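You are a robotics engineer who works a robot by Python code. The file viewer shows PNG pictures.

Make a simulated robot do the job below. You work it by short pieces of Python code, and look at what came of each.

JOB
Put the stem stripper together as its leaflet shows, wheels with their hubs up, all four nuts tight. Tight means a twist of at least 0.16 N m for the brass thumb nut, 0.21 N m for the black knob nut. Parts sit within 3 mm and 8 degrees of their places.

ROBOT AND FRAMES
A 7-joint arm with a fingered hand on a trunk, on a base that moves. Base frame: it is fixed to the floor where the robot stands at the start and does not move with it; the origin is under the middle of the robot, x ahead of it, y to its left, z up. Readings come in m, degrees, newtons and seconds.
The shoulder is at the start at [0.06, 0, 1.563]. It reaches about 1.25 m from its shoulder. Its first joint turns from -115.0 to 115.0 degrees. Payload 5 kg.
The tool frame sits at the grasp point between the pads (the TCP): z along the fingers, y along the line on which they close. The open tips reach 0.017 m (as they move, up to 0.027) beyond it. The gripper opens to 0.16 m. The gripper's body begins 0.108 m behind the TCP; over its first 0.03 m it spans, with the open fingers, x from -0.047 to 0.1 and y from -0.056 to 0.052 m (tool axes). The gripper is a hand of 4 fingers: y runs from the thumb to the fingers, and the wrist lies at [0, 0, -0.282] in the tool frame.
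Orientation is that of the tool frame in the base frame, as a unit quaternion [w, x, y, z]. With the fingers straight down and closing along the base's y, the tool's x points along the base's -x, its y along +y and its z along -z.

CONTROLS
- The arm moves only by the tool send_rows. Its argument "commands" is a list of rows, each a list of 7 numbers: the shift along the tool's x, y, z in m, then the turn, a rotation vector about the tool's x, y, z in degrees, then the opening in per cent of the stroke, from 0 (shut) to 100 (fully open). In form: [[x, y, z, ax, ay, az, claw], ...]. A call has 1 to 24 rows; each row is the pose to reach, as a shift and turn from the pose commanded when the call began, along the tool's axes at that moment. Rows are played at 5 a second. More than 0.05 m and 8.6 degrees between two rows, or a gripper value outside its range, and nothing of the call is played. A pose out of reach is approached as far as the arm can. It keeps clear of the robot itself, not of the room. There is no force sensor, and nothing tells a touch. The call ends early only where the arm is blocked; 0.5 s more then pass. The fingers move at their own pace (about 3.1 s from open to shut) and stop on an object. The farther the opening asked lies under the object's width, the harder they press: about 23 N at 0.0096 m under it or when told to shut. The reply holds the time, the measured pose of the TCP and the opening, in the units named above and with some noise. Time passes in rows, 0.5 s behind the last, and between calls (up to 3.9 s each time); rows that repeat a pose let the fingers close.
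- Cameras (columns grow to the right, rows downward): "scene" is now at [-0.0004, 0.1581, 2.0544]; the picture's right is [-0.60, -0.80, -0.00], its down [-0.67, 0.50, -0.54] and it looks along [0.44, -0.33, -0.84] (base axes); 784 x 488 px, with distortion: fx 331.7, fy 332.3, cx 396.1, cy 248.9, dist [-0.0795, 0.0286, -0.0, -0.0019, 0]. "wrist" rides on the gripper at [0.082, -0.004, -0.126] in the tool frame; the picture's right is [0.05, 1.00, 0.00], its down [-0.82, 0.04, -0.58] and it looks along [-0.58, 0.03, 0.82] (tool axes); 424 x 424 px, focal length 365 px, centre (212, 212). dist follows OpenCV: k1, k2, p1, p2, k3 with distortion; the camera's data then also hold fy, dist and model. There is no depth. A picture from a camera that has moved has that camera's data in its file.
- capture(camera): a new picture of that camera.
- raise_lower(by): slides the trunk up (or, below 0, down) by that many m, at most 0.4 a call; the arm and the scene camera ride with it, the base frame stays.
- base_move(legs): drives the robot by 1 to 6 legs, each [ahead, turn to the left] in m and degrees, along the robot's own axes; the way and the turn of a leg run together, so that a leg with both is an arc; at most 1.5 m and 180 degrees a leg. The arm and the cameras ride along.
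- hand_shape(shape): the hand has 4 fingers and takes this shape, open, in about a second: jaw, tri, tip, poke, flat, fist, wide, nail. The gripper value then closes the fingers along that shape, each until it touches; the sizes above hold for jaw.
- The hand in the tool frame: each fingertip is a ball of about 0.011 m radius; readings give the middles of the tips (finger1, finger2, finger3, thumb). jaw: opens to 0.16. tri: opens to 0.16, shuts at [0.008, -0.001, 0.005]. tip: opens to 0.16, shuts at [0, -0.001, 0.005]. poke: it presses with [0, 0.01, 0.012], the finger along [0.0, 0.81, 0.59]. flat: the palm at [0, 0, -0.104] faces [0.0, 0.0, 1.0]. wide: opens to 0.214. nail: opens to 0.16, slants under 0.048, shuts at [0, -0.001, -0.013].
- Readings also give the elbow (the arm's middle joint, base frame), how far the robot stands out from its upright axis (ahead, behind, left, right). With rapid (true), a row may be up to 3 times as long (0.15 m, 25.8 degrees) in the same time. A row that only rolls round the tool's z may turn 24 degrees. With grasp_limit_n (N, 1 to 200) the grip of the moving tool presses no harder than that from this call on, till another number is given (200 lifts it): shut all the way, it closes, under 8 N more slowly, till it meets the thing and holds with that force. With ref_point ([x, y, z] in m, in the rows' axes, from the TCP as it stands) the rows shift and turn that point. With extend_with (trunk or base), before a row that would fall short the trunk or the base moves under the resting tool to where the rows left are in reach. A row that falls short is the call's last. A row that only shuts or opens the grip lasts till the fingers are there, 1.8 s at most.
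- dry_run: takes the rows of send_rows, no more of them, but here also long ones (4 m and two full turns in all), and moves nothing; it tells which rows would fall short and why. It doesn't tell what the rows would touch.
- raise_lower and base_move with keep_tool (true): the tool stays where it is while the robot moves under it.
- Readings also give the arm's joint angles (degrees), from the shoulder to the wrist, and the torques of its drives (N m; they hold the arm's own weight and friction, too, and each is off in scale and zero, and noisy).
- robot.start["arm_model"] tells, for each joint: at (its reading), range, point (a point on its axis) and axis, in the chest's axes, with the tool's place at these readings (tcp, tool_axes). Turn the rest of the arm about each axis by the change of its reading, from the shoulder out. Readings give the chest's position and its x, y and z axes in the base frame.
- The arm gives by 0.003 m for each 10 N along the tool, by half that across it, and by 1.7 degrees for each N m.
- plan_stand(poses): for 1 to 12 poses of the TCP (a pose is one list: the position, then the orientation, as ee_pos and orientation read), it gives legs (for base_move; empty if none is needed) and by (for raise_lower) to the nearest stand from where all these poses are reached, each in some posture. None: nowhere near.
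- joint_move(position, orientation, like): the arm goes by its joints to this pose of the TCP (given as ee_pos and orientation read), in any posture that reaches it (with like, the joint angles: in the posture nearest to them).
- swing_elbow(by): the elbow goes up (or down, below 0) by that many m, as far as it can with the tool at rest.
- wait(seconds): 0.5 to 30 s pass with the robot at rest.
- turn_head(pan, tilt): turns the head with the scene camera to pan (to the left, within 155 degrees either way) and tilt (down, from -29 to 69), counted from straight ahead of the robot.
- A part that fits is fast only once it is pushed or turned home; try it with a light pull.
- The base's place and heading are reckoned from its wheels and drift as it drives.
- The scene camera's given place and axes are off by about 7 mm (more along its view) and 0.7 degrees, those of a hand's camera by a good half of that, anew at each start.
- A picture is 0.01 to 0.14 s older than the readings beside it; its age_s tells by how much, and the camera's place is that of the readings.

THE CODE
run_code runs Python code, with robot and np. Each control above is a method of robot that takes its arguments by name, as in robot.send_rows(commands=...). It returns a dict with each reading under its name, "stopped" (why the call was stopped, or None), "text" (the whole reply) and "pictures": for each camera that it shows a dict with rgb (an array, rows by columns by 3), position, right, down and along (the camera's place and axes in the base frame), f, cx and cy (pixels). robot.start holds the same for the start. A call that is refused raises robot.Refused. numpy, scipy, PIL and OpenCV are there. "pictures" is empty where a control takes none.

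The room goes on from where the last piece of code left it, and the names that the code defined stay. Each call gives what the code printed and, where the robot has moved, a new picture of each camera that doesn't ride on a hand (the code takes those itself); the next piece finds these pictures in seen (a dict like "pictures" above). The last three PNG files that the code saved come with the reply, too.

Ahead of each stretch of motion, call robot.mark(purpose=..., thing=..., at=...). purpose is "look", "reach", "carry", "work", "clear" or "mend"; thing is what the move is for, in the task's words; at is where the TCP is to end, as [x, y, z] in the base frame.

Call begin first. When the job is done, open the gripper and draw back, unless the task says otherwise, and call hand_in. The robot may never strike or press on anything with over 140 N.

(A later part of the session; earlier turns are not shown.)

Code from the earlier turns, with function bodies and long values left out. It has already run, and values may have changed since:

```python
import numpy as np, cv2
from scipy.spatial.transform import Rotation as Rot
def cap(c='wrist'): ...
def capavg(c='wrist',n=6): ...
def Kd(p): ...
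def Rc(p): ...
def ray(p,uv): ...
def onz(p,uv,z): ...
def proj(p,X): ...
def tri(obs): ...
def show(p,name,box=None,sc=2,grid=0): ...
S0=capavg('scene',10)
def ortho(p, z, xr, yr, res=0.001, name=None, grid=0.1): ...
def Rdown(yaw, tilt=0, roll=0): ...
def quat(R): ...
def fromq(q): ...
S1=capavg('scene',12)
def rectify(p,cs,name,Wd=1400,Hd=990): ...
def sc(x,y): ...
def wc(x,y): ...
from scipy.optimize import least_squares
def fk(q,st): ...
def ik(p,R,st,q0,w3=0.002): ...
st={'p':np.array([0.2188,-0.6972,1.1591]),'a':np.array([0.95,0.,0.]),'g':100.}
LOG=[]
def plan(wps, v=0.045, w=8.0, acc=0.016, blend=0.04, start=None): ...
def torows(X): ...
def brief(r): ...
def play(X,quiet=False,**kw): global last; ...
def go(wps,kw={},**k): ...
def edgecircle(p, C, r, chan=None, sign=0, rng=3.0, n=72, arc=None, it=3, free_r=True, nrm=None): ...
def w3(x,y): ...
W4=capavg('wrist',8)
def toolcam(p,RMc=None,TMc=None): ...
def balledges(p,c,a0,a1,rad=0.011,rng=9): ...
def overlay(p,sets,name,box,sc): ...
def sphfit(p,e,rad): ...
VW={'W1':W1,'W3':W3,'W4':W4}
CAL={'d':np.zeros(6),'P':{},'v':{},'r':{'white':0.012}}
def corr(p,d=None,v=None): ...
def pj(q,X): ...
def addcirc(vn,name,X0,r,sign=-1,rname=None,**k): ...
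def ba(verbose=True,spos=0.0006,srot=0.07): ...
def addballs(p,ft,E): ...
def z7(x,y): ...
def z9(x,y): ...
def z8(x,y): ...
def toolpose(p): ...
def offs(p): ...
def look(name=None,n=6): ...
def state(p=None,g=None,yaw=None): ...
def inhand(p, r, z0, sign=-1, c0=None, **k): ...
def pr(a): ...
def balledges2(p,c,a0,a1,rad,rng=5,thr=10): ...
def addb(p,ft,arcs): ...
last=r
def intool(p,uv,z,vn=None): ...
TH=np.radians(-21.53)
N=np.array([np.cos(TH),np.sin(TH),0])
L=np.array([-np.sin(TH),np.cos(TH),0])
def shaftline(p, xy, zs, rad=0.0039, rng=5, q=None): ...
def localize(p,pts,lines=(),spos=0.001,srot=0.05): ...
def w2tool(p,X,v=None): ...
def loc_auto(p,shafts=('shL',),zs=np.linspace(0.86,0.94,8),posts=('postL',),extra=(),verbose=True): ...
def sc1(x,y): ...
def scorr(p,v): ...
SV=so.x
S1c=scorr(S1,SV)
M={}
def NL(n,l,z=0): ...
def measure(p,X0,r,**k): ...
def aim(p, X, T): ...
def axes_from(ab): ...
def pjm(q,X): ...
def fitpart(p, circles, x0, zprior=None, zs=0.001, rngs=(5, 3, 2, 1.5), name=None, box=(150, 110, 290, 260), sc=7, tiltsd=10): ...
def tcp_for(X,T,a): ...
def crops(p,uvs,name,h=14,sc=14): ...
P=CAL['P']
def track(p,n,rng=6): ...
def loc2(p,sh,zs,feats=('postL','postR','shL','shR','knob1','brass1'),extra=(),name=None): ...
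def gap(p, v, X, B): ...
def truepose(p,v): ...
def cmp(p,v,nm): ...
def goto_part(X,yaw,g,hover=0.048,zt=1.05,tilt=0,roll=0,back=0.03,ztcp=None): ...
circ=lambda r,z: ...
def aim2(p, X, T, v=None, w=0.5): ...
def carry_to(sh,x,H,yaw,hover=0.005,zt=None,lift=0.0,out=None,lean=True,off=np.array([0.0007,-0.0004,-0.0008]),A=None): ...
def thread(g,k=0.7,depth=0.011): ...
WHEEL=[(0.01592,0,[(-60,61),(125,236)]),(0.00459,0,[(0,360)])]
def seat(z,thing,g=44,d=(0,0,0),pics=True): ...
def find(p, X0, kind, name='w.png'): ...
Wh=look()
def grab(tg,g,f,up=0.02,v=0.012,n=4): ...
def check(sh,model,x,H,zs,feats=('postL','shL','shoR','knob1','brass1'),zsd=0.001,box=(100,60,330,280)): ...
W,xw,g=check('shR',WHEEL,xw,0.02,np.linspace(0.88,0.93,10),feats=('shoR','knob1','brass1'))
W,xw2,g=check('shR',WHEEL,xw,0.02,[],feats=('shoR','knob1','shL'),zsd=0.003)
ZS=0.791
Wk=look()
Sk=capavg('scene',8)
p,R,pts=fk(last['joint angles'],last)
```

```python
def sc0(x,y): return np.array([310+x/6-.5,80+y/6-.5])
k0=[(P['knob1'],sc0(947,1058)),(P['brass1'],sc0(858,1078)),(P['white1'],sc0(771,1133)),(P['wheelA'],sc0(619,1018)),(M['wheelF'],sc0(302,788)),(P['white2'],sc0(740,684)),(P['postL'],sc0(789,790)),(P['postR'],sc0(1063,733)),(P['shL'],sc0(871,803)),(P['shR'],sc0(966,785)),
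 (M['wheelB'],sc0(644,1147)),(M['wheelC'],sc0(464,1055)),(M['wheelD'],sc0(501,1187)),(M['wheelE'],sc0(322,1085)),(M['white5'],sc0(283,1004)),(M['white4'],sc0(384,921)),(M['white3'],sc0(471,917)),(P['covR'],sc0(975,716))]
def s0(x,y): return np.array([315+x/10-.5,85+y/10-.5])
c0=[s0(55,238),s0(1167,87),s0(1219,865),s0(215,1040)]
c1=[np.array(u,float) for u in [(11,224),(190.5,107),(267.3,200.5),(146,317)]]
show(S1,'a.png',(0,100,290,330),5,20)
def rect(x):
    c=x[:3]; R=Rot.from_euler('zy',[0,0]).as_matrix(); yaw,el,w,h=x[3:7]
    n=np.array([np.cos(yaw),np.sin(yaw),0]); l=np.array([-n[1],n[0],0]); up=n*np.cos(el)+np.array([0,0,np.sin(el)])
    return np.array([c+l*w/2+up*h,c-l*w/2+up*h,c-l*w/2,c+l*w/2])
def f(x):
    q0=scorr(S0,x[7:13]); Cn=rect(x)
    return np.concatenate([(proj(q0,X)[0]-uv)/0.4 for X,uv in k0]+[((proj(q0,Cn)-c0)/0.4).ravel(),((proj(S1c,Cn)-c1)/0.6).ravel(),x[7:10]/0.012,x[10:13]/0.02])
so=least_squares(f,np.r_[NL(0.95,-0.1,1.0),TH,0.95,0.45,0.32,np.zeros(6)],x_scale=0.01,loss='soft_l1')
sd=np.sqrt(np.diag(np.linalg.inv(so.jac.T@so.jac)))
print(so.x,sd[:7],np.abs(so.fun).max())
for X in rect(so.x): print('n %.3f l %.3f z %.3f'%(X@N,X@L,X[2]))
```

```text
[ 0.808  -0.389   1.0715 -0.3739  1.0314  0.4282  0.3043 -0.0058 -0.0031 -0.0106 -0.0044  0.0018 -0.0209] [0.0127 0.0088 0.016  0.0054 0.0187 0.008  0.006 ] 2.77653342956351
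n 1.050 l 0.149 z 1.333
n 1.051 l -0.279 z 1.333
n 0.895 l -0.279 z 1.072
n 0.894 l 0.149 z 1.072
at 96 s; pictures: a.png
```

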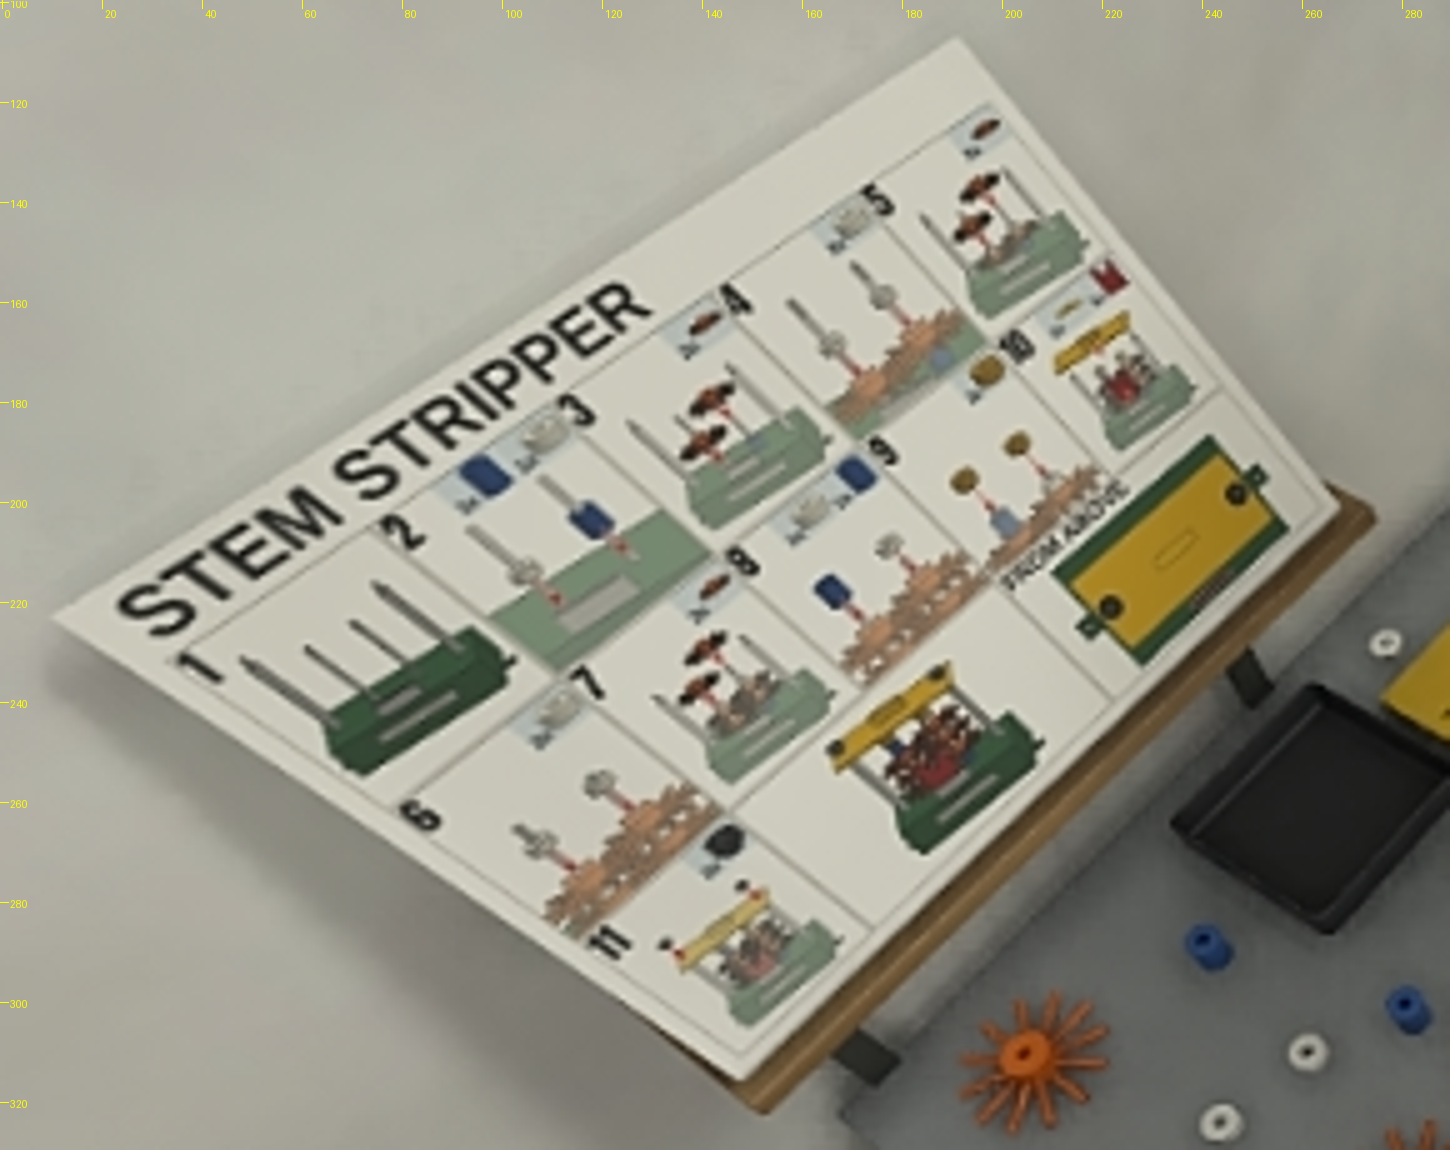

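```python
def angles(R,yaw0):
    so=least_squares(lambda a:Rot.from_matrix(Rdown(*a).T@R).as_rotvec(),[yaw0,0,0]); return so.x
def resync():
    Rm=fromq(last['orientation']); a=angles(Rm,st['a'][0]); st.update(p=np.array(last['ee_pos']),a=a,R=Rdown(*a)); print('resync',st['p'],a)
resync()
robot.mark(purpose='mend',thing='leaflet stand',at=list(map(float,NL(0.66,-0.08,1.08))))
X=plan([dict(d=-N*0.04,tilt=0,roll=0,v=0.02,b=0.015),dict(p=NL(0.69,-0.09,1.07),yaw=-100,b=0.04),dict(p=NL(0.66,-0.08,1.09),yaw=-30,tilt=12)])
print(len(X)); r=play(X); print(r['joint torques'])
Wl=look(n=10); print(offs(Wl)); show(Wl,'w.png',None,3,20); Sl=capavg('scene',8)
```

```text
resync [ 0.7087 -0.3823  1.0327] [-136.7413   -2.7618    4.5491]
18
t 99.8 pos [0.593, -0.3214, 1.0948] err mm [ 8.4 -4.8  4.8] w 0.0366 q [-3.9, 19.0, 23.6, 141.2, -41.7, 15.5, -37.8] stop None
[-0.5, -21.67, 0.3, -8.6, -0.03, -0.29, -0.03]
(array([ 0.0074, -0.0043,  0.0053]), array([ 0.5273,  2.2412, -0.4196]))
at 100 s; pictures: scene, w.png
```

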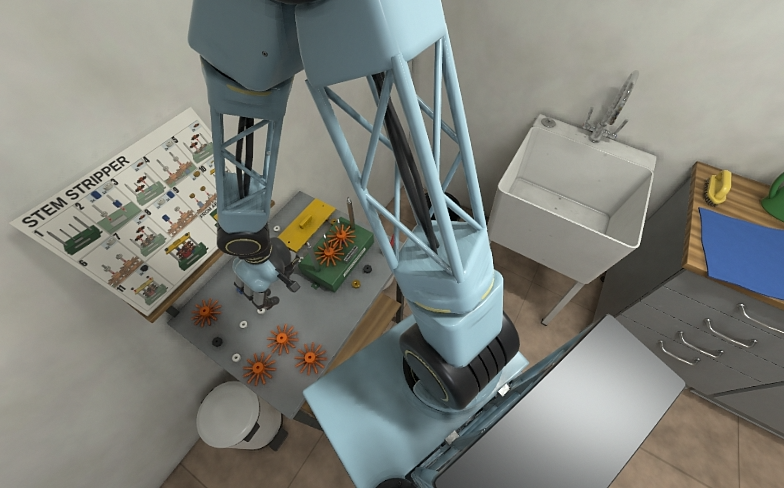

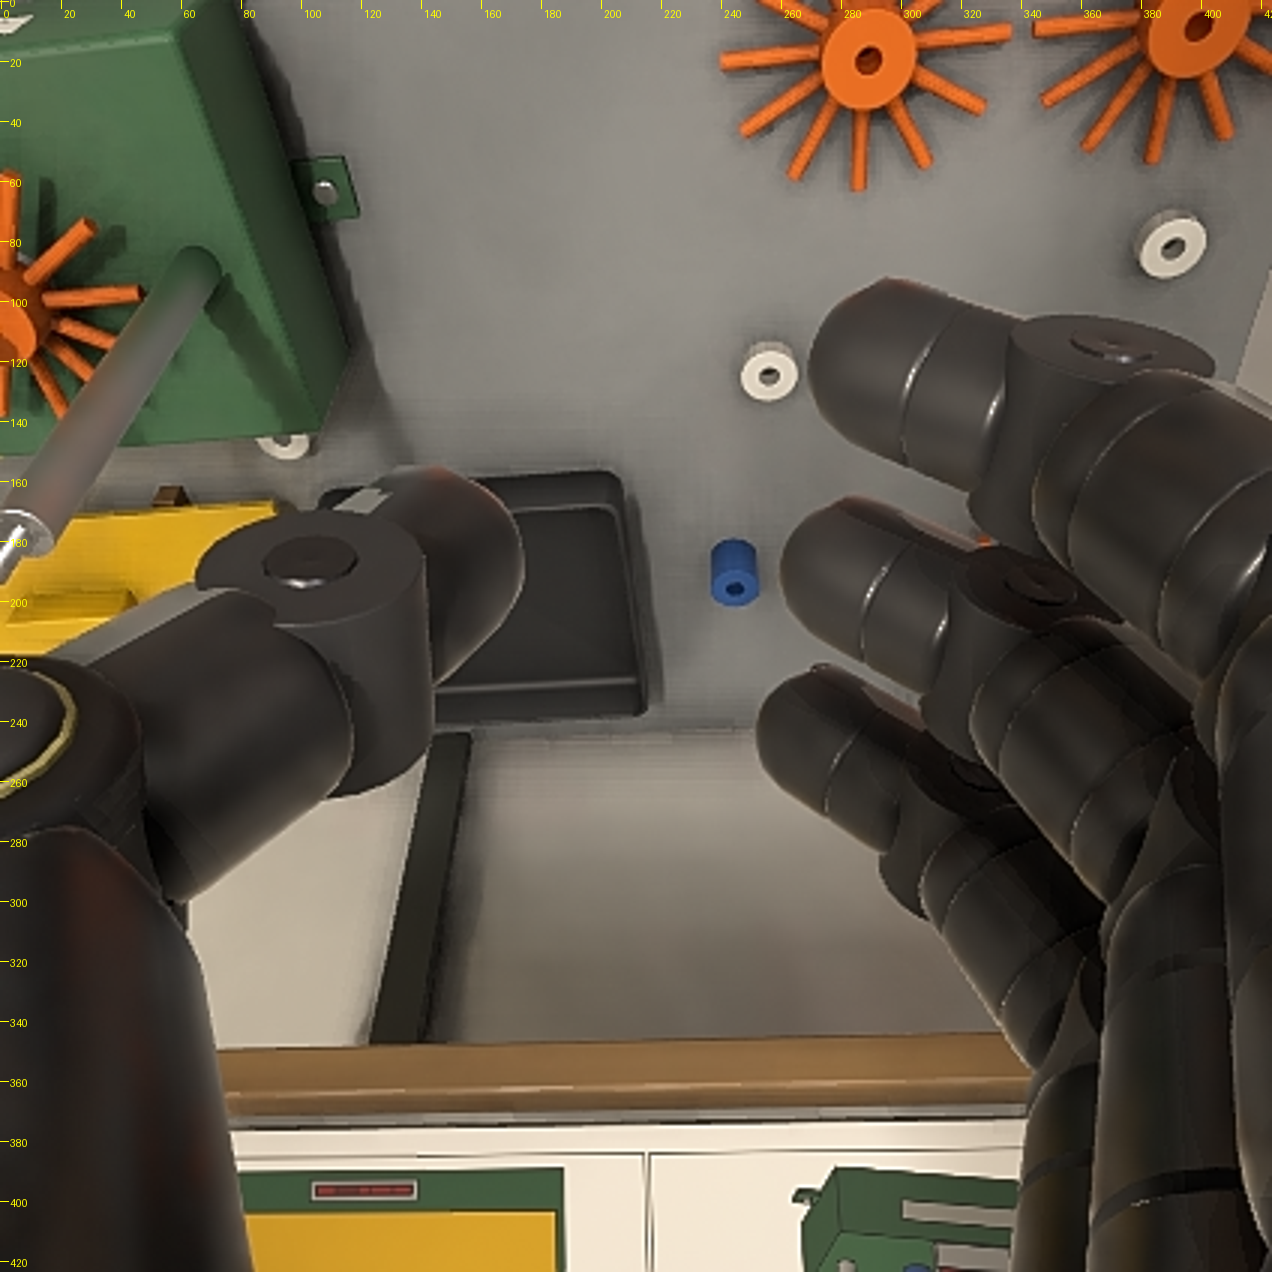

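```python
pt,Rw=toolpose(Wl); a=angles(Rw,st['a'][0]); st.update(p=(pt+np.array(last['ee_pos']))/2,a=a,R=Rdown(*a)); print(st['p'],a)
SYNC=len(LOG); OFF=np.zeros(3)
def s5(x,y): return np.array([x/5-.5,100+y/5-.5])
q=corr(Wl)
nl=lambda X:'n %.4f l %.4f z %.4f'%(X@N,X@L,X[2])
for a,b in [(w3(648,1153),s5(1110,697)),(w3(563,1167),s5(1143,664))]:
    X,e=tri([(q,a),(S1c,b)]); print(nl(X),e)
def lineint(q1,uv1,q2,uv2):
    # line along L seen from two cameras
    (o1,v1),(o2,v2)=ray(q1,uv1),ray(q2,uv2); pr_=lambda v:np.array([v@N,v[2]])
    t=np.linalg.solve(np.c_[pr_(v1),-pr_(v2)],pr_(o2)-pr_(o1)); return pr_(o1)+t[0]*pr_(v1),(o2+t[1]*v2)@L
print('ledge front-bottom',lineint(q,w3(640,1041),S1c,s5(1376,521)),lineint(q,w3(640,1041),S1c,s5(766,1114)))
print('ledge top',lineint(q,w3(640,1086),S1c,s5(1372,510)))
print('paper bottom',lineint(q,w3(640,1124),S1c,s5(1338,505)),lineint(q,w3(640,1124),S1c,s5(745,1080)))
print('stand post',nl(onz(q,w3(450,735),0.781)))
for n,uv,z in [('white3',(769,376),.791),('white5',(1173,246),.791),('white6',(283,441),.791),('blue2',(735,589),.8058),('wheelC',(868,61),.8007),('wheelE',(1198,28),.8007)]:
    X=onz(q,w3(*uv),z); print(n,nl(X),((X-M[n])*1000).round(1))
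print('tray',[nl(tri([(q,w3(*a)),(S1c,sc1(*b))])[0]) for a,b in [((646,712),(374,423)),((619,476),(528,530))]])
show(Sl,'a.png',(190,130,320,330),6,20)
```

```text
[ 0.5925 -0.3212  1.095 ] [-30.4067   9.7977  -0.6718]
n 0.8909 l -0.1039 z 1.0893 [1.3626794190621519e-05, 1.3626794190599074e-05]
n 0.8878 l -0.1276 z 1.0940 [5.294130708361135e-05, 5.2941307083478546e-05]
ledge front-bottom (array([0.8729, 1.0646]), np.float64(-0.2853965559653719)) (array([0.8721, 1.065 ]), np.float64(0.15304352825983))
ledge top (array([0.868 , 1.0798]), np.float64(-0.2830642634084936))
paper bottom (array([0.8847, 1.0836]), np.float64(-0.27351460798869315)) (array([0.877 , 1.0866]), np.float64(0.14570674975099732))
stand post n 1.0639 l -0.2475 z 0.7810
white3 n 0.8253 l -0.0507 z 0.7910 [-1.7 -0.8  0. ]
white5 n 0.7812 l 0.1070 z 0.7910 [-3.2 -0.5  0. ]
white6 n 0.8399 l -0.2731 z 0.7910 [ 0.3 -0.7  0. ]
blue2 n 0.9350 l -0.0704 z 0.8058 [-2.3 -0.5 -0.2]
wheelC n 0.6992 l -0.0151 z 0.8007 [-1.6 -0.8 -0.3]
wheelE n 0.6994 l 0.0932 z 0.8007 [-1.7 -0.2 -0.3]
tray ['n 1.0182 l -0.1234 z 0.8108', 'n 0.8819 l -0.1243 z 0.7811']
at 100 s; pictures: a.png
```

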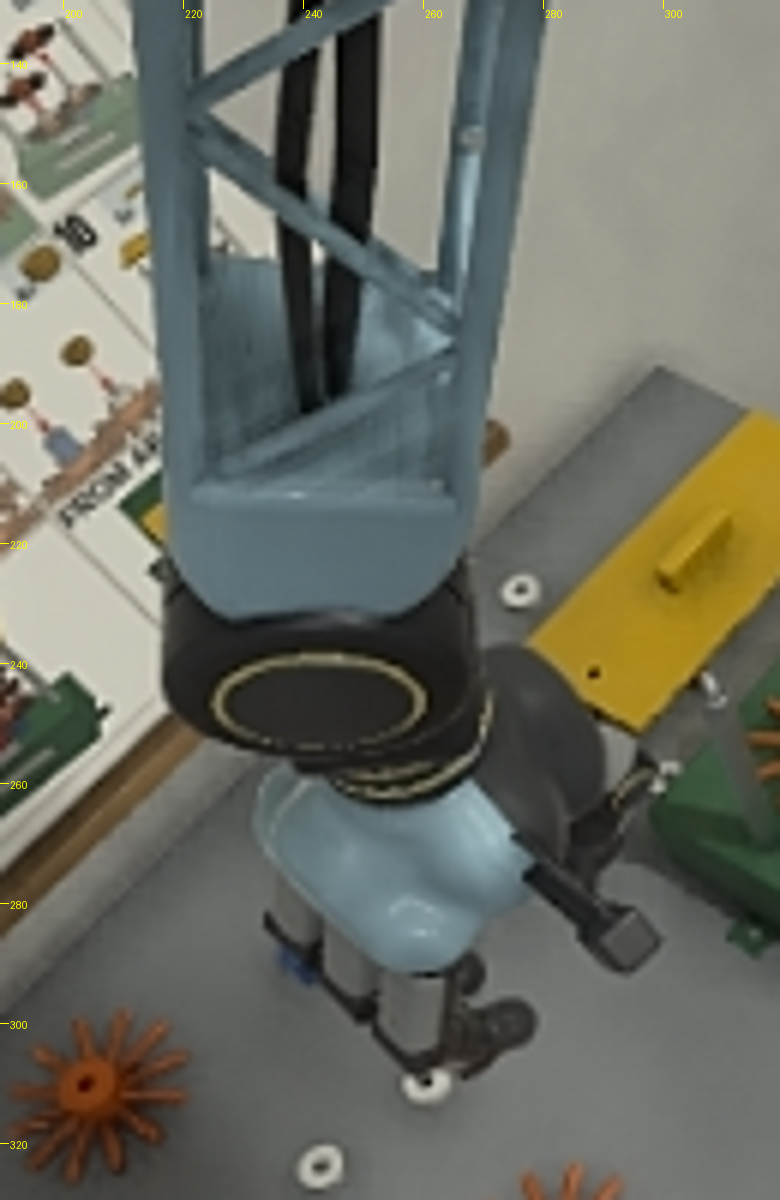

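```python
tc=corr(toolcam(W4))
def onx(uv,x):
    o,v=ray(tc,uv); return (o+v*(x-o[0])/v[0])*1000
print('W4 f1 DIP',onx(w3(1127,347),0.041),'f2 DIP',onx(w3(1036,582),0.011),'th IP',onx(w3(293,562),0.013))
print('W12 th IP',onx(w3(380,560),0.013),'th MCP',onx(w3(25,722),0.015),'f2 DIP',onx(w3(968,575),0.011))
for uv in [(1055,900),(1058,1050),(1060,1190),(1060,1270)]: print('f2 inner',onx(w3(*uv),0))
for uv in [(980,1090),(977,1160),(975,1270)]: print('f3 inner',onx(w3(*uv),-0.03))
for uv in [(245,950),(270,1150),(275,1270)]: print('th inner',onx(w3(*uv),0))
print('tray rim',[nl(onz(q,w3(*u),0.811)) for u in [(620,507),(646,712)]])
p,R,pts=fk(last['joint angles'],last); Slc=scorr(Sl,SV)
w=pts[5]; d=np.linalg.norm(w-Slc['position']); u=proj(Slc,[w,w+0.05*np.cross(w-Slc['position'],[0,0,1.])/np.linalg.norm(np.cross(w-Slc['position'],[0,0,1.]))]); print(u,d)
```

```text
W4 f1 DIP [ 41.      48.5065 -11.7872] f2 DIP [ 11.      46.4981 -11.9479] th IP [ 13.     -42.5986 -18.6487]
W12 th IP [ 13.     -32.8809 -17.3113] th MCP [ 15.     -57.823  -50.9236] f2 DIP [ 11.      38.2428 -11.055 ]
f2 inner [  0.      39.0178 -53.4886]
f2 inner [  0.      34.0589 -70.3129]
f2 inner [  0.      30.4009 -82.5143]
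f2 inner [  0.      28.5602 -88.377 ]
f3 inner [-30.      38.2783 -54.9486]
f3 inner [-30.      35.8693 -63.1936]
f3 inner [-30.      32.8481 -74.4522]
th inner [  0.     -36.9164 -63.1377]
th inner [  0.     -29.629  -81.4412]
th inner [  0.     -26.9103 -90.0023]
tray rim ['n 0.8754 l -0.1205 z 0.8110', 'n 1.0175 l -0.1226 z 0.8110']
[[244.6078 225.3433]
 [271.4489 211.6314]] 0.6130692703560867
at 100 s; pictures: none, as the robot has not moved
```

```python
def seg(a,b,r0,r1=None,n=6):
    r1=r0 if r1 is None else r1; t=np.linspace(0,1,n)[:,None]; return np.c_[np.array(a)*(1-t)+np.array(b)*t,r0*(1-t)+r1*t]
def handpts(w,shape):
    h=(w/1000-0.02)/2; S={}
    def fing(x,h): 
        J=[(x,0.021+h,0.006),(x,0.038+0.88*h,-0.011),(x,0.052+0.65*h,-0.045),(x,0.034,-0.108)]
        return np.vstack([seg(J[0],J[1],0.011,0.012),seg(J[1],J[2],0.012),seg(J[2],J[3],0.012,n=9)])
    def spare(x): return np.vstack([seg((x,0.124,-0.012),(x,0.085,-0.062),0.012,n=9),seg((x,0.085,-0.062),(x,0.034,-0.108),0.012,n=9)])
    S['f2']=fing(0,h)
    for k,x in(('f1',.03),('f3',-.03)): S[k]=fing(x,h) if shape=='jaw' else spare(x)
    J=[(0,-0.023-h,0.004),(0,-0.034-h,-0.017),(0,-0.059-0.75*h,-0.051),(0,-0.034,-0.108)]
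    S['th']=np.vstack([seg(J[0],J[1],0.013),seg(J[1],J[2],0.013,0.017),seg(J[2],J[3],0.016,n=9)])
    S['palm']=np.array([(x,y,z,0.008) for x in np.linspace(-.04,.04,9) for y in np.linspace(-.048,.044,9) for z in(-.112,-.135,-.159)])
    S['box']=np.array([(-0.051,y,z,0.007) for y in(-.01,0,.01) for z in(-.132,-.15)])
    S['cam']=np.vstack([seg((.045,-.004,-.134),(.08,-.004,-.134),0.009),[[.087,-.004,-.133,0.018]]])
    S['neck']=np.vstack([seg((0,0,-.18),(0,0,-.24),0.042),[[0,0,-.282,0.055]]])
    return S
def sdbox(Q,lo,hi):
    c=(np.array(lo)+hi)/2; d=np.abs(Q-c)-(np.array(hi)-lo)/2; return np.linalg.norm(np.maximum(d,0),axis=1)+np.minimum(d.max(1),0)
def sdcyl(Q,n,l,r,z0,z1):
    d=np.c_[np.hypot(Q[:,0]-n,Q[:,1]-l)-r,np.abs(Q[:,2]-(z0+z1)/2)-(z1-z0)/2]; return np.linalg.norm(np.maximum(d,0),axis=1)+np.minimum(d.max(1),0)
def board(Q):
    u=(Q[:,0]-0.882)*0.5+(Q[:,2]-1.085)*0.866; w=(Q[:,0]-0.882)*0.866-(Q[:,2]-1.085)*0.5
    return np.minimum(sdbox(np.c_[u,w,Q[:,1]],[-0.015,-0.003,-0.287],[0.305,0.025,0.156]),sdbox(Q,[0.866,-0.287,1.06],[0.905,0.156,1.09]))
NB=np.array([N,L,[0,0,1]])
NR,LL,LR,PL,PR=[float(v) for v in(P['shL']@N,P['shL']@L,P['shR']@L,P['postL']@L,P['postR']@L)]
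STACK={'L':0.870,'R':0.885}
OB={'table':lambda Q:sdbox(Q,[0.535,-0.535,0.7],[1.075,0.16,0.781]),'board':board,'wall':lambda Q:1.085-Q[:,0],
 'standposts':lambda Q:np.minimum(sdbox(Q,[1.045,-0.265,0.78],[1.08,-0.23,1.3]),sdbox(Q,[1.045,0.10,0.78],[1.08,0.135,1.3])),
 'base':lambda Q:sdbox(Q,[0.658,-0.477,0.78],[0.808,-0.235,0.840]),'slot':lambda Q:sdbox(Q,[0.661,-0.39,0.84],[0.677,-0.322,0.86]),
 'postL':lambda Q:np.minimum(sdcyl(Q,NR,PL,0.007,0.84,0.99),sdcyl(Q,NR,PL,0.003,0.84,1.008)),'postR':lambda Q:np.minimum(sdcyl(Q,NR,PR,0.007,0.84,0.99),sdcyl(Q,NR,PR,0.003,0.84,1.008)),
 'shL':lambda Q:sdcyl(Q,NR,LL,0.004,0.84,0.972),'shR':lambda Q:sdcyl(Q,NR,LR,0.004,0.84,0.972),
 'stackL':lambda Q:np.minimum(sdcyl(Q,NR,LL,0.05,0.84,STACK['L']-0.014),sdcyl(Q,NR,LL,0.016,0.84,STACK['L'])),'stackR':lambda Q:np.minimum(sdcyl(Q,NR,LR,0.05,0.84,STACK['R']-0.014),sdcyl(Q,NR,LR,0.016,0.84,STACK['R'])),
 'tray':lambda Q:sdbox(Q,[0.872,-0.268,0.78],[1.02,-0.12,0.811]),'cover':lambda Q:np.minimum(sdbox(Q,[0.870,-0.527,0.78],[0.975,-0.286,0.799]),sdbox(Q,[0.914,-0.437,0.79],[0.931,-0.375,0.82])),
 'vplate':lambda Q:sdbox(Q,[0.558,-0.50,0.78],[0.59,-0.425,0.865])}
def partob(X,r,zt): n,l=float(X@N),float(X@L); return lambda Q:sdcyl(Q,n,l,r,0.78,zt)
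M['brass1']=P['brass1'];M['knob1']=P['knob1']
for k in('white2','white3','white4','white5','white6'): OB[k]=partob(M[k],0.012,0.791)
OB['blue2']=partob(M['blue2'],0.012,0.806)
for k in('brass1','brass2'): OB[k]=partob(M[k],0.014,0.796)
for k in('knob1','knob2'): OB[k]=partob(M[k],0.016,0.799)
for k in('wheelC','wheelD','wheelE','wheelF'): OB[k]=(lambda a,b:(lambda Q:np.minimum(a(Q),b(Q))))(partob(M[k],0.016,0.801),partob(M[k],0.05,0.787))
SHO=np.array([0.173,-0.169,1.324]); SHAPE='jaw'
def armpts(wr):
    d=wr-SHO; D=np.linalg.norm(d); u=d/D; a=(0.5**2-0.463**2+D*D)/(2*D); h=np.sqrt(max(0.25-a*a,0)); up=np.array([0,0,1.])-u*u[2]; up/=np.linalg.norm(up); sd=np.cross(u,up)
    return np.vstack([seg(wr,SHO+u*a+h*(up*np.cos(s)+sd*np.sin(s)),0.055,0.065,n=12) for s in(-0.25,0.25)])
def clear(X,shape=None,skip=(),lim=0.012,held=None,ret=False):
    best={}
    for i,x in enumerate(np.atleast_2d(X)):
        R=Rdown(*x[3:6]); S={k:np.c_[v[:,:3]@R.T+x[:3],v[:,3]] for k,v in handpts(x[6]*1.6,shape or SHAPE).items()}
        S['arm']=armpts(x[:3]-0.282*R[:,2])
        if held is not None: S['held']=np.c_[held[:,:3]@R.T+x[:3],held[:,3]]
        A=np.vstack(list(S.values())); nm=np.concatenate([[k]*len(v) for k,v in S.items()]); Q=A[:,:3]@NB.T
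        for k,f in OB.items():
            if k in skip: continue
            d=f(Q)-A[:,3]; j=d.argmin()
            if k not in best or d[j]<best[k][0]: best[k]=(d[j],nm[j],i)
    if ret: return best
    print('clear:',', '.join('%s-%s %.0f@%d'%(k,b[1],b[0]*1000,b[2]) for k,b in sorted(best.items(),key=lambda t:t[1][0]) if b[0]<lim or k=='board'))
def S_(p,yaw,tilt=0,roll=0,g=36): return np.r_[p,yaw,tilt,roll,g/1.6]
clear(S_([0.7087,-0.3823,1.0327],-136.7,-2.8,4.5))
clear(S_(np.r_[M['blue1'][:2],0.804],-137))
for k,zz,opts in [('white3',.799,[(-21.5,0),(-21.5,6),(-201.5,-6)]),('white4',.799,[(-21.5,9),(-201.5,-9)]),('white5',.799,[(-111.5,0),(-137,0)]),('knob2',.803,[(-21.5,15)]),('blue2',.805,[(-21.5,28),(-201.5,-28)]),('wheelF',.805,[(-21.5,36),(-201.5,-36)])]:
    for y,t in opts: print(k,y,t,end=' '); clear(S_(np.r_[M[k][:2],zz],y,t),'jaw' if abs(t)<10 else 'tip',skip=(k,))
for y,t in [(-12,0),(-12,6),(-12,8),(-16,8),(-186,-8),(-190,-8)]: print('white6',y,t,end=' '); clear(S_(np.r_[M['white6'][:2],0.799],y,t),'tip',skip=('white6',))
```

```text
clear: board-f1 -6@0
clear: table-f2 6@0, board-neck 25@0
white3 -21.5 0 clear: board-neck -16@0, table-f2 1@0, white4-f2 11@0
white3 -21.5 6 clear: table-f1 -2@0, white4-f2 11@0, board-neck 14@0
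white3 -201.5 -6 clear: table-f3 -2@0, board-neck 14@0
white4 -21.5 9 clear: table-f1 -4@0, board-neck 14@0
white4 -201.5 -9 clear: table-f3 -4@0, white3-f3 9@0, board-neck 14@0
white5 -111.5 0 clear: wheelE-th -4@0, table-f2 1@0, board-neck 27@0
white5 -137 0 clear: table-f2 1@0, wheelE-th 1@0, knob2-f1 9@0, board-neck 27@0
knob2 -21.5 15 clear: table-th 5@0, board-neck 14@0
blue2 -21.5 28 clear: tray-th -1@0, board-neck 7@0, table-th 7@0
blue2 -201.5 -28 clear: tray-f3 -21@0, board-neck 7@0, table-th 7@0
wheelF -21.5 36 clear: board-neck 2@0, table-th 8@0
wheelF -201.5 -36 clear: blue2-f3 -14@0, board-neck 2@0, table-f3 4@0
white6 -12 0 clear: board-neck -28@0, table-f2 1@0, tray-f3 12@0
white6 -12 6 clear: board-neck 1@0, table-th 1@0, shL-cam 6@0, base-f2 11@0
white6 -12 8 clear: table-th 1@0, shL-cam 5@0, board-neck 10@0, base-f2 11@0, cover-th 12@0
white6 -16 8 clear: table-th 1@0, tray-f3 5@0, postL-cam 8@0, board-neck 11@0, shL-cam 12@0
white6 -186 -8 clear: table-th 1@0, cover-f1 2@0, base-th 3@0, board-neck 9@0
white6 -190 -8 clear: table-th 1@0, base-f3 3@0, cover-f1 4@0, board-neck 10@0
at 100 s; pictures: none, as the robot has not moved
```

```python
w6=M['white6']
for z in (1.04,1.0,0.96,0.93,0.90,0.87,0.84,0.82):
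    res=[]
    for n in np.arange(0.76,0.86,0.004):
        for l in np.arange(-0.285,-0.26,0.004):
            b=clear(S_(NL(n,l,z),-14,8),'tip',skip=('white6','table'),ret=True); k=min(b,key=lambda k:b[k][0]); res.append((b[k][0],n,l,k,b[k][1]))
    m=max(r_[0] for r_ in res); ok=[r_ for r_ in res if r_[0]>min(m-0.001,0.012)]
    print(z,round(m*1000),'n',round(min(o[1] for o in ok),3),round(max(o[1] for o in ok),3),'l',round(min(o[2] for o in ok),3),round(max(o[2] for o in ok),3),max(res)[3:])
robot.mark(purpose='reach',thing='white spacer',at=[0.681,-0.562,0.799])
r=robot.hand_shape(shape='tip'); last=r; SHAPE='tip'; st['g']=100.; print(r['fingertips'],r['ee_pos'])
```

```text
1.04 51 n 0.76 0.828 l -0.285 -0.261 ('board', np.str_('f3'))
1.0 43 n 0.76 0.832 l -0.285 -0.261 ('board', np.str_('palm'))
0.96 39 n 0.76 0.812 l -0.285 -0.261 ('board', np.str_('box'))
0.93 22 n 0.764 0.812 l -0.285 -0.261 ('board', np.str_('box'))
0.9 13 n 0.816 0.816 l -0.285 -0.261 ('board', np.str_('box'))
0.87 14 n 0.82 0.836 l -0.273 -0.273 ('postL', np.str_('cam'))
0.84 9 n 0.836 0.844 l -0.273 -0.269 ('postL', np.str_('cam'))
0.82 8 n 0.836 0.84 l -0.273 -0.269 ('postL', np.str_('cam'))
[[0.0297, 0.1202, -0.0109], [-0.0002, 0.0896, 0.0066], [-0.0308, 0.1207, -0.0112], [0.0003, -0.0895, 0.0056]] [0.5934, -0.3215, 1.0949]
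at 101 s; pictures: scene
```

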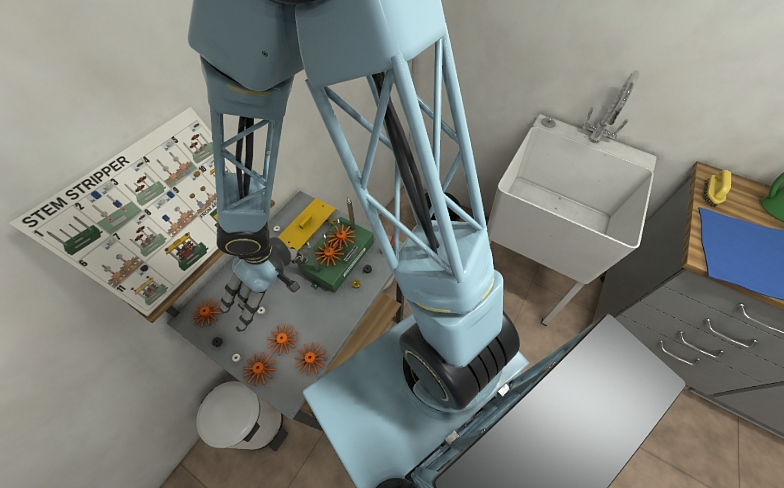

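```python
X=plan([dict(p=NL(0.79,-0.273,1.065),yaw=-14,tilt=8,roll=0,g=50,b=0.03),dict(p=NL(0.798,-0.273,0.95),g=34,v=0.025)],v=0.03)
clear(X,lim=0.03); r=play(X); print(r['fingertips'])
Wc=look(); print(offs(Wc)); show(Wc,'w.png',None,3,20)
```

```text
clear: board-box 28@12, postL-f1 28@12
t 103.9 pos [0.6428, -0.5473, 0.9472] err mm [ 0.7 -0.5 -2.8] w 0.0362 q [15.9, 47.0, 23.0, 117.3, -49.2, 16.4, -73.2] stop None
[[0.03, 0.1186, -0.009], [0.0, 0.0271, 0.0065], [-0.0296, 0.1208, -0.011], [-0.0002, -0.0321, 0.004]]
(array([-0.0003,  0.0002, -0.0008]), array([ 0.1836, -0.1837, -0.1565]))
at 104 s; pictures: scene, w.png
```

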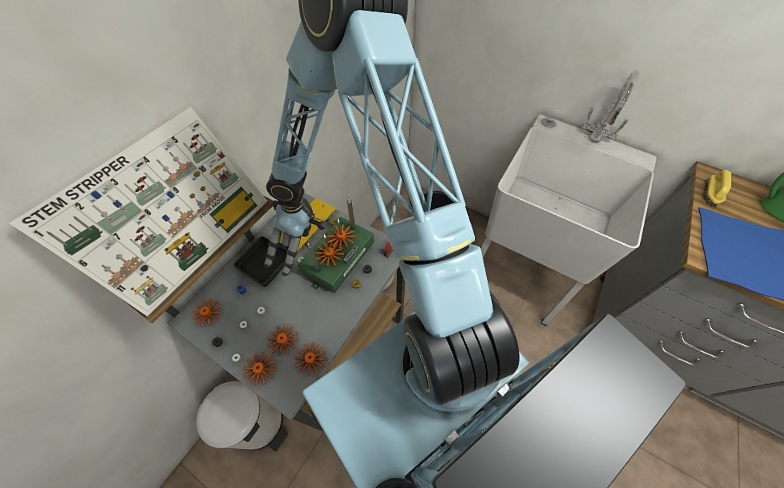

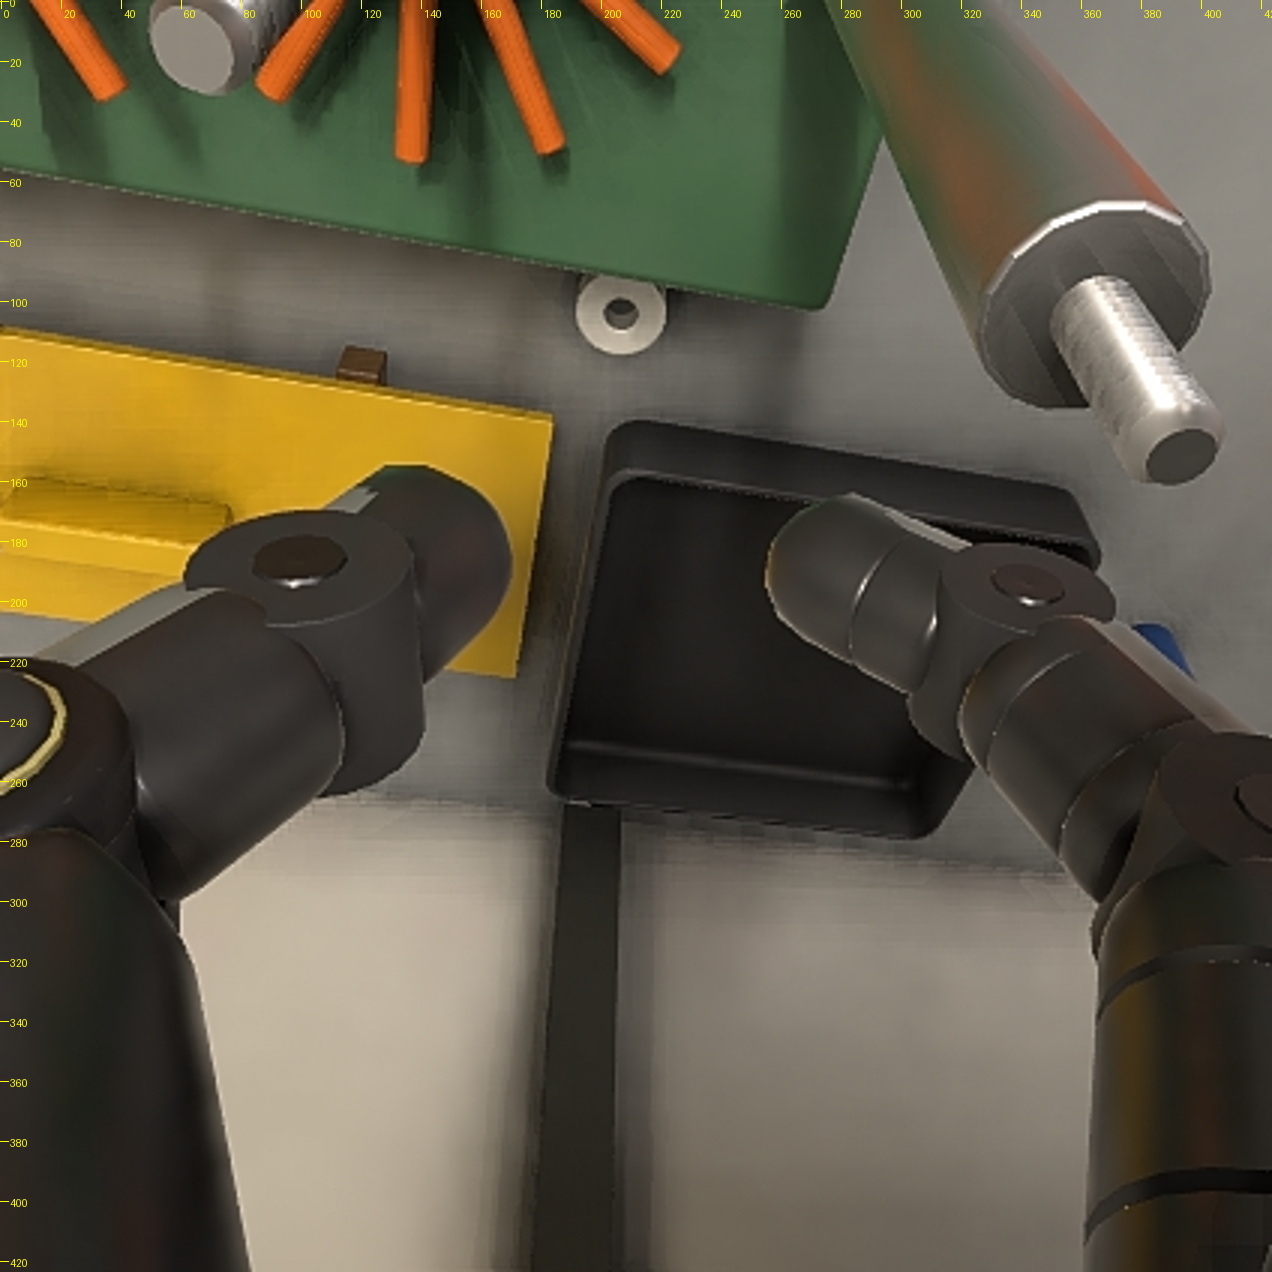

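```python
VW['Wc']=Wc
a=addcirc('Wc','postL',onz(corr(Wc),w3(1181,456),P['postL'][2]),0.002,sign=1,rng=3); pr(a)
a=addcirc('Wc','shL',onz(corr(Wc),w3(194,44),P['shL'][2]),0.003,sign=0,rng=3,arc=[(60,300)]); pr(a)
P.pop('shoR'); ba(spos=0.0007,verbose=False); P=CAL['P']; print({k:P[k] for k in('shL','shR','postL','postR','shoR')},CAL['d'],CAL['v']['Wc'])
vc=CAL['v']['Wc']; q=corr(Wc,v=vc)
a=edgecircle(q,onz(q,w3(621,313),ZS),0.0046,sign=1); b=edgecircle(q,a['C'],0.012,sign=-1,arc=[(50,310)]); print(nl(a['C']),nl(b['C']),a['r'],b['r']); C6=(a['C']+b['C'])/2
for nm,u,z in [('base back',(600,273),.84),('base corner',(826,307),.84),('tray rim',(640,470),.811),('tray rim',(1080,541),.811),('tray foot',(640,421),.781),('cover',(552,420),.799),('cover',(516,677),.799),('strip',(364,348),.781),('strip',(364,368),.795),('table back',(300,800),.781),('post',(590,806),.80)]:
    print(nm,nl(onz(q,w3(*u),z)))
print(nl(tri([(q,w3(552,420)),(S1c,sc1(686,361))])[0]), nl(tri([(q,w3(516,677)),(S1c,sc1(580,297))])[0]))
cmp(Wc,vc,'Wc')
```

```text
{'C': array([ 588.07, -504.68, 1007.92]), 'r': np.float64(1.99), 'uv': array([393.2858, 152.1687]), 'res': 0.018482288361264775, 'n': 71}
{'C': array([ 563.  , -567.61,  972.  ]), 'r': np.float64(3.01), 'uv': array([63.658 , 16.1339]), 'res': 0.028263040579468764, 'n': 44}
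{'shL': array([ 0.5637, -0.567 ,  0.9721]), 'shR': array([ 0.5373, -0.6337,  0.9721]), 'postL': array([ 0.5882, -0.5048,  1.0081]), 'postR': array([ 0.5128, -0.696 ,  1.008 ]), 'shoR': array([ 0.5128, -0.696 ,  0.99  ])} [-0.0018  0.0019 -0.0012  0.0008 -0.0038 -0.0034] [ 0.0007  0.0003 -0.0006  0.0001 -0.0001  0.0001]
n 0.8390 l -0.2731 z 0.7910 n 0.8388 l -0.2731 z 0.7910 0.004516473235621406 0.01197836136085967
base back n 0.8058 l -0.2823 z 0.8400
base corner n 0.8045 l -0.2329 z 0.8400
tray rim n 0.8735 l -0.2615 z 0.8110
tray rim n 0.8743 l -0.1314 z 0.8110
tray foot n 0.8767 l -0.2611 z 0.7810
cover n 0.8698 l -0.2872 z 0.7990
cover n 0.9736 l -0.2865 z 0.7990
strip n 0.8675 l -0.3424 z 0.7810
strip n 0.8654 l -0.3398 z 0.7950
table back n 1.0811 l -0.3664 z 0.7810
post n 1.0380 l -0.2510 z 0.8000
n 0.8710 l -0.2872 z 0.7968 n 0.9737 l -0.2869 z 0.8000
Wc true-cmd [ 0.3  0.6 -1.4] cam-true [-0.6 -0.5  0.6] ee-true [ 0.5 -0.8 -1.4] rot cam-cmd [ 0.18 -0.18 -0.16]
at 104 s; pictures: none, as the robot has not moved
```

```python
OB['base']=lambda Q:sdbox(Q,[0.657,-0.477,0.78],[0.8065,-0.233,0.840])
BC=np.array([0,-0.0008,0.005])
def grasp_pose(C,A,zlow,p=None,v=None,w=0.5):
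    # TCP command with the ball centres over C and the lowest point of the tips at zlow
    R=Rdown(*A); t=np.radians(A[1]); o=OFF if p is None else w*(truepose(p,v)[0]-p['st']['p'])+(1-w)*OFF
    X=np.array(C)-R@BC; X[2]=zlow+0.0184*np.cos(t)+0.005*abs(np.sin(t)); return X-o
OFF=np.array([0.0003,0.0003,-0.001])
A=[-14,8,0]; tg=grasp_pose(C6,A,0.7803,Wc,vc); print(nl(tg))
X=plan([dict(p=NL(0.803,-0.2725,0.925),b=0.015,v=0.016),dict(p=NL(0.816,-0.2725,0.897),b=0.015),dict(p=tg+[0,0,0.055],b=0.015),dict(p=tg+[0,0,0.012],b=0.004),dict(p=tg,v=0.005)],v=0.014,acc=0.008)
clear(X,skip=('white6','table'),lim=0.015); r=play(X); print(r['fingertips'],r['joint torques'])
Wg=look(); print(offs(Wg))
WHITE=[(0.01195,0,[(-50,51),(135,226)]),(0.0046,0,[(0,360)]),(0.01195,0.010,[(-60,61)]),(0.0046,0.010,[(135,226)])]
def lean0(A):
    a=Rdown(*A).T@np.array([0,0,-1.]); return [np.arcsin(a[0]),np.arcsin(a[1])]
xs,as_=fitpart(Wg,WHITE,[0.0005,0,0.009]+lean0(A),name='a.png',box=(130,100,300,270),sc=6)
```

```text
n 0.8379 l -0.2729 z 0.8004
clear: shL-cam 8@8, postL-palm 11@3, base-f2 11@12, tray-f3 11@13, board-neck 12@11, cover-th 15@13
t 107.2 pos [0.6807, -0.56, 0.7992] err mm [ 1.4  1.3 -1.2] w 0.0343 q [5.8, 63.0, 12.4, 105.3, -52.8, 8.5, -68.2] stop None
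[[0.0303, 0.1249, -0.0153], [0.0, 0.0271, 0.0065], [-0.0295, 0.1222, -0.0126], [-0.0003, -0.0307, 0.0035]] [-1.44, -40.37, 3.02, -5.59, -0.05, -0.47, -0.1]
(array([ 0.0016,  0.0009, -0.0001]), array([ 0.0525, -0.2344, -0.1449]))
top [-47.85  13.82  62.62] lean [79.3 -2.2] bottom [-38.03  13.43  64.44] med 0.37 69 / 156
at 107 s; pictures: scene, a.png
```

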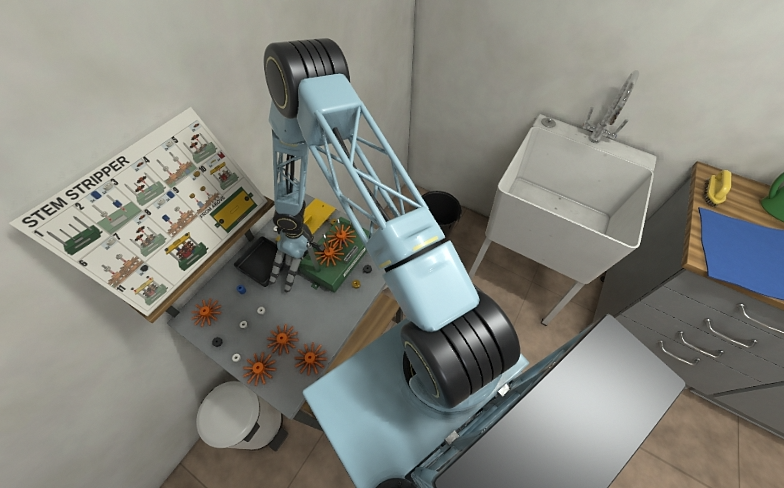

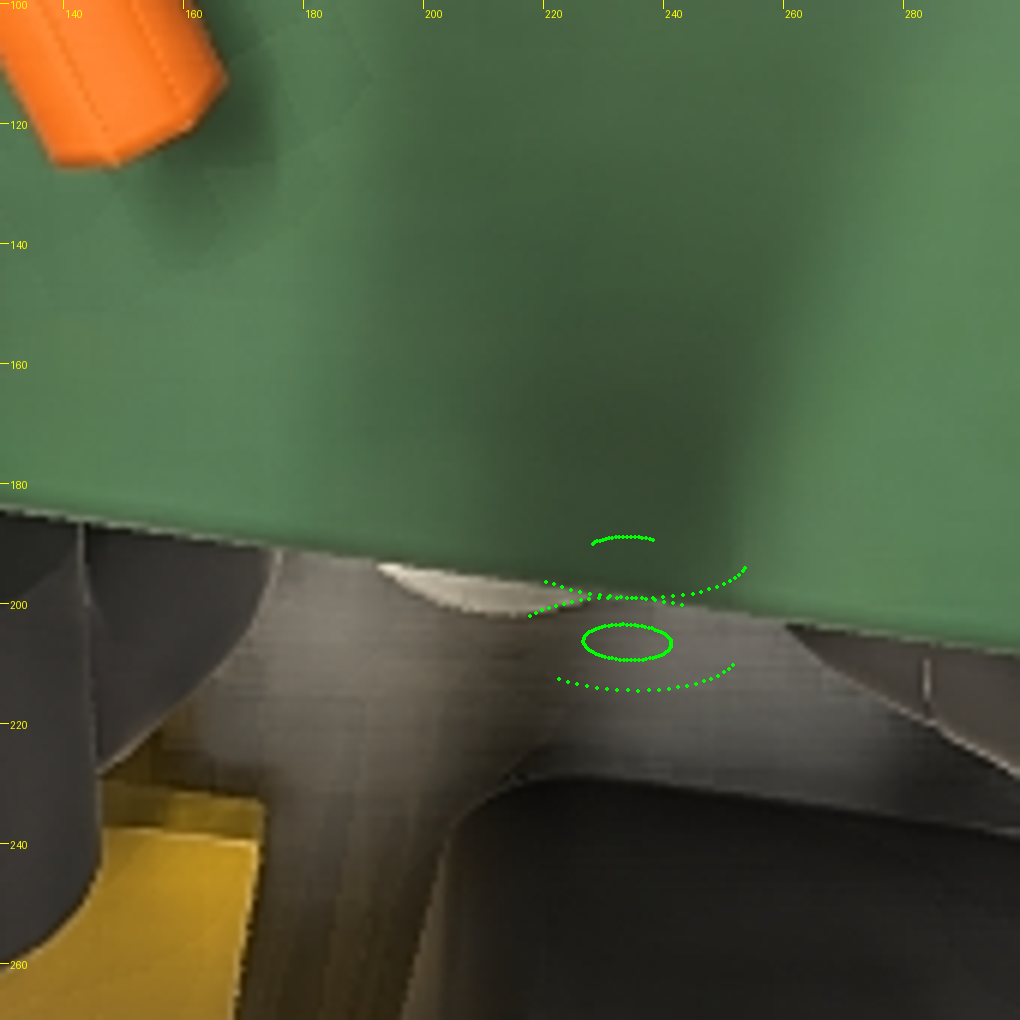

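```python
q=corr(Wg)
a=edgecircle(q,onz(q,(213,201.5),ZS)+st['R'][:,0]*[1,1,0]*0.012,0.01195,sign=-1,rng=2,arc=[(148,205)],free_r=False,n=180); print(nl(a['C']),a['n'],a['res'],w2tool(Wg,a['C'])*1000,w2tool(Wg,C6)*1000)
for u in [(135,184.5),(290,207.5)]: print(nl(onz(q,u,0.84)))
print(nl(onz(q,(172.5,239.5),0.799)))
overlay(Wg,[(a['e'],(255,0,0)),(proj(q,[C6+0.012*np.array([np.cos(u),np.sin(u),0]) for u in np.arange(0,6.3,.2)]),(0,255,0))],'a.png',(160,140,280,250),8)
show(Wg,'w.png',None,2,20)
```

```text
n 0.8394 l -0.2727 z 0.7910 29 0.09296589881293074 [ 1.0931 -1.3485  9.2708] [ 1.6613 -1.6632  9.1882]
n 0.8059 l -0.2997 z 0.8400
n 0.8061 l -0.2574 z 0.8400
n 0.8711 l -0.2866 z 0.7990
at 107 s; pictures: a.png, w.png
```

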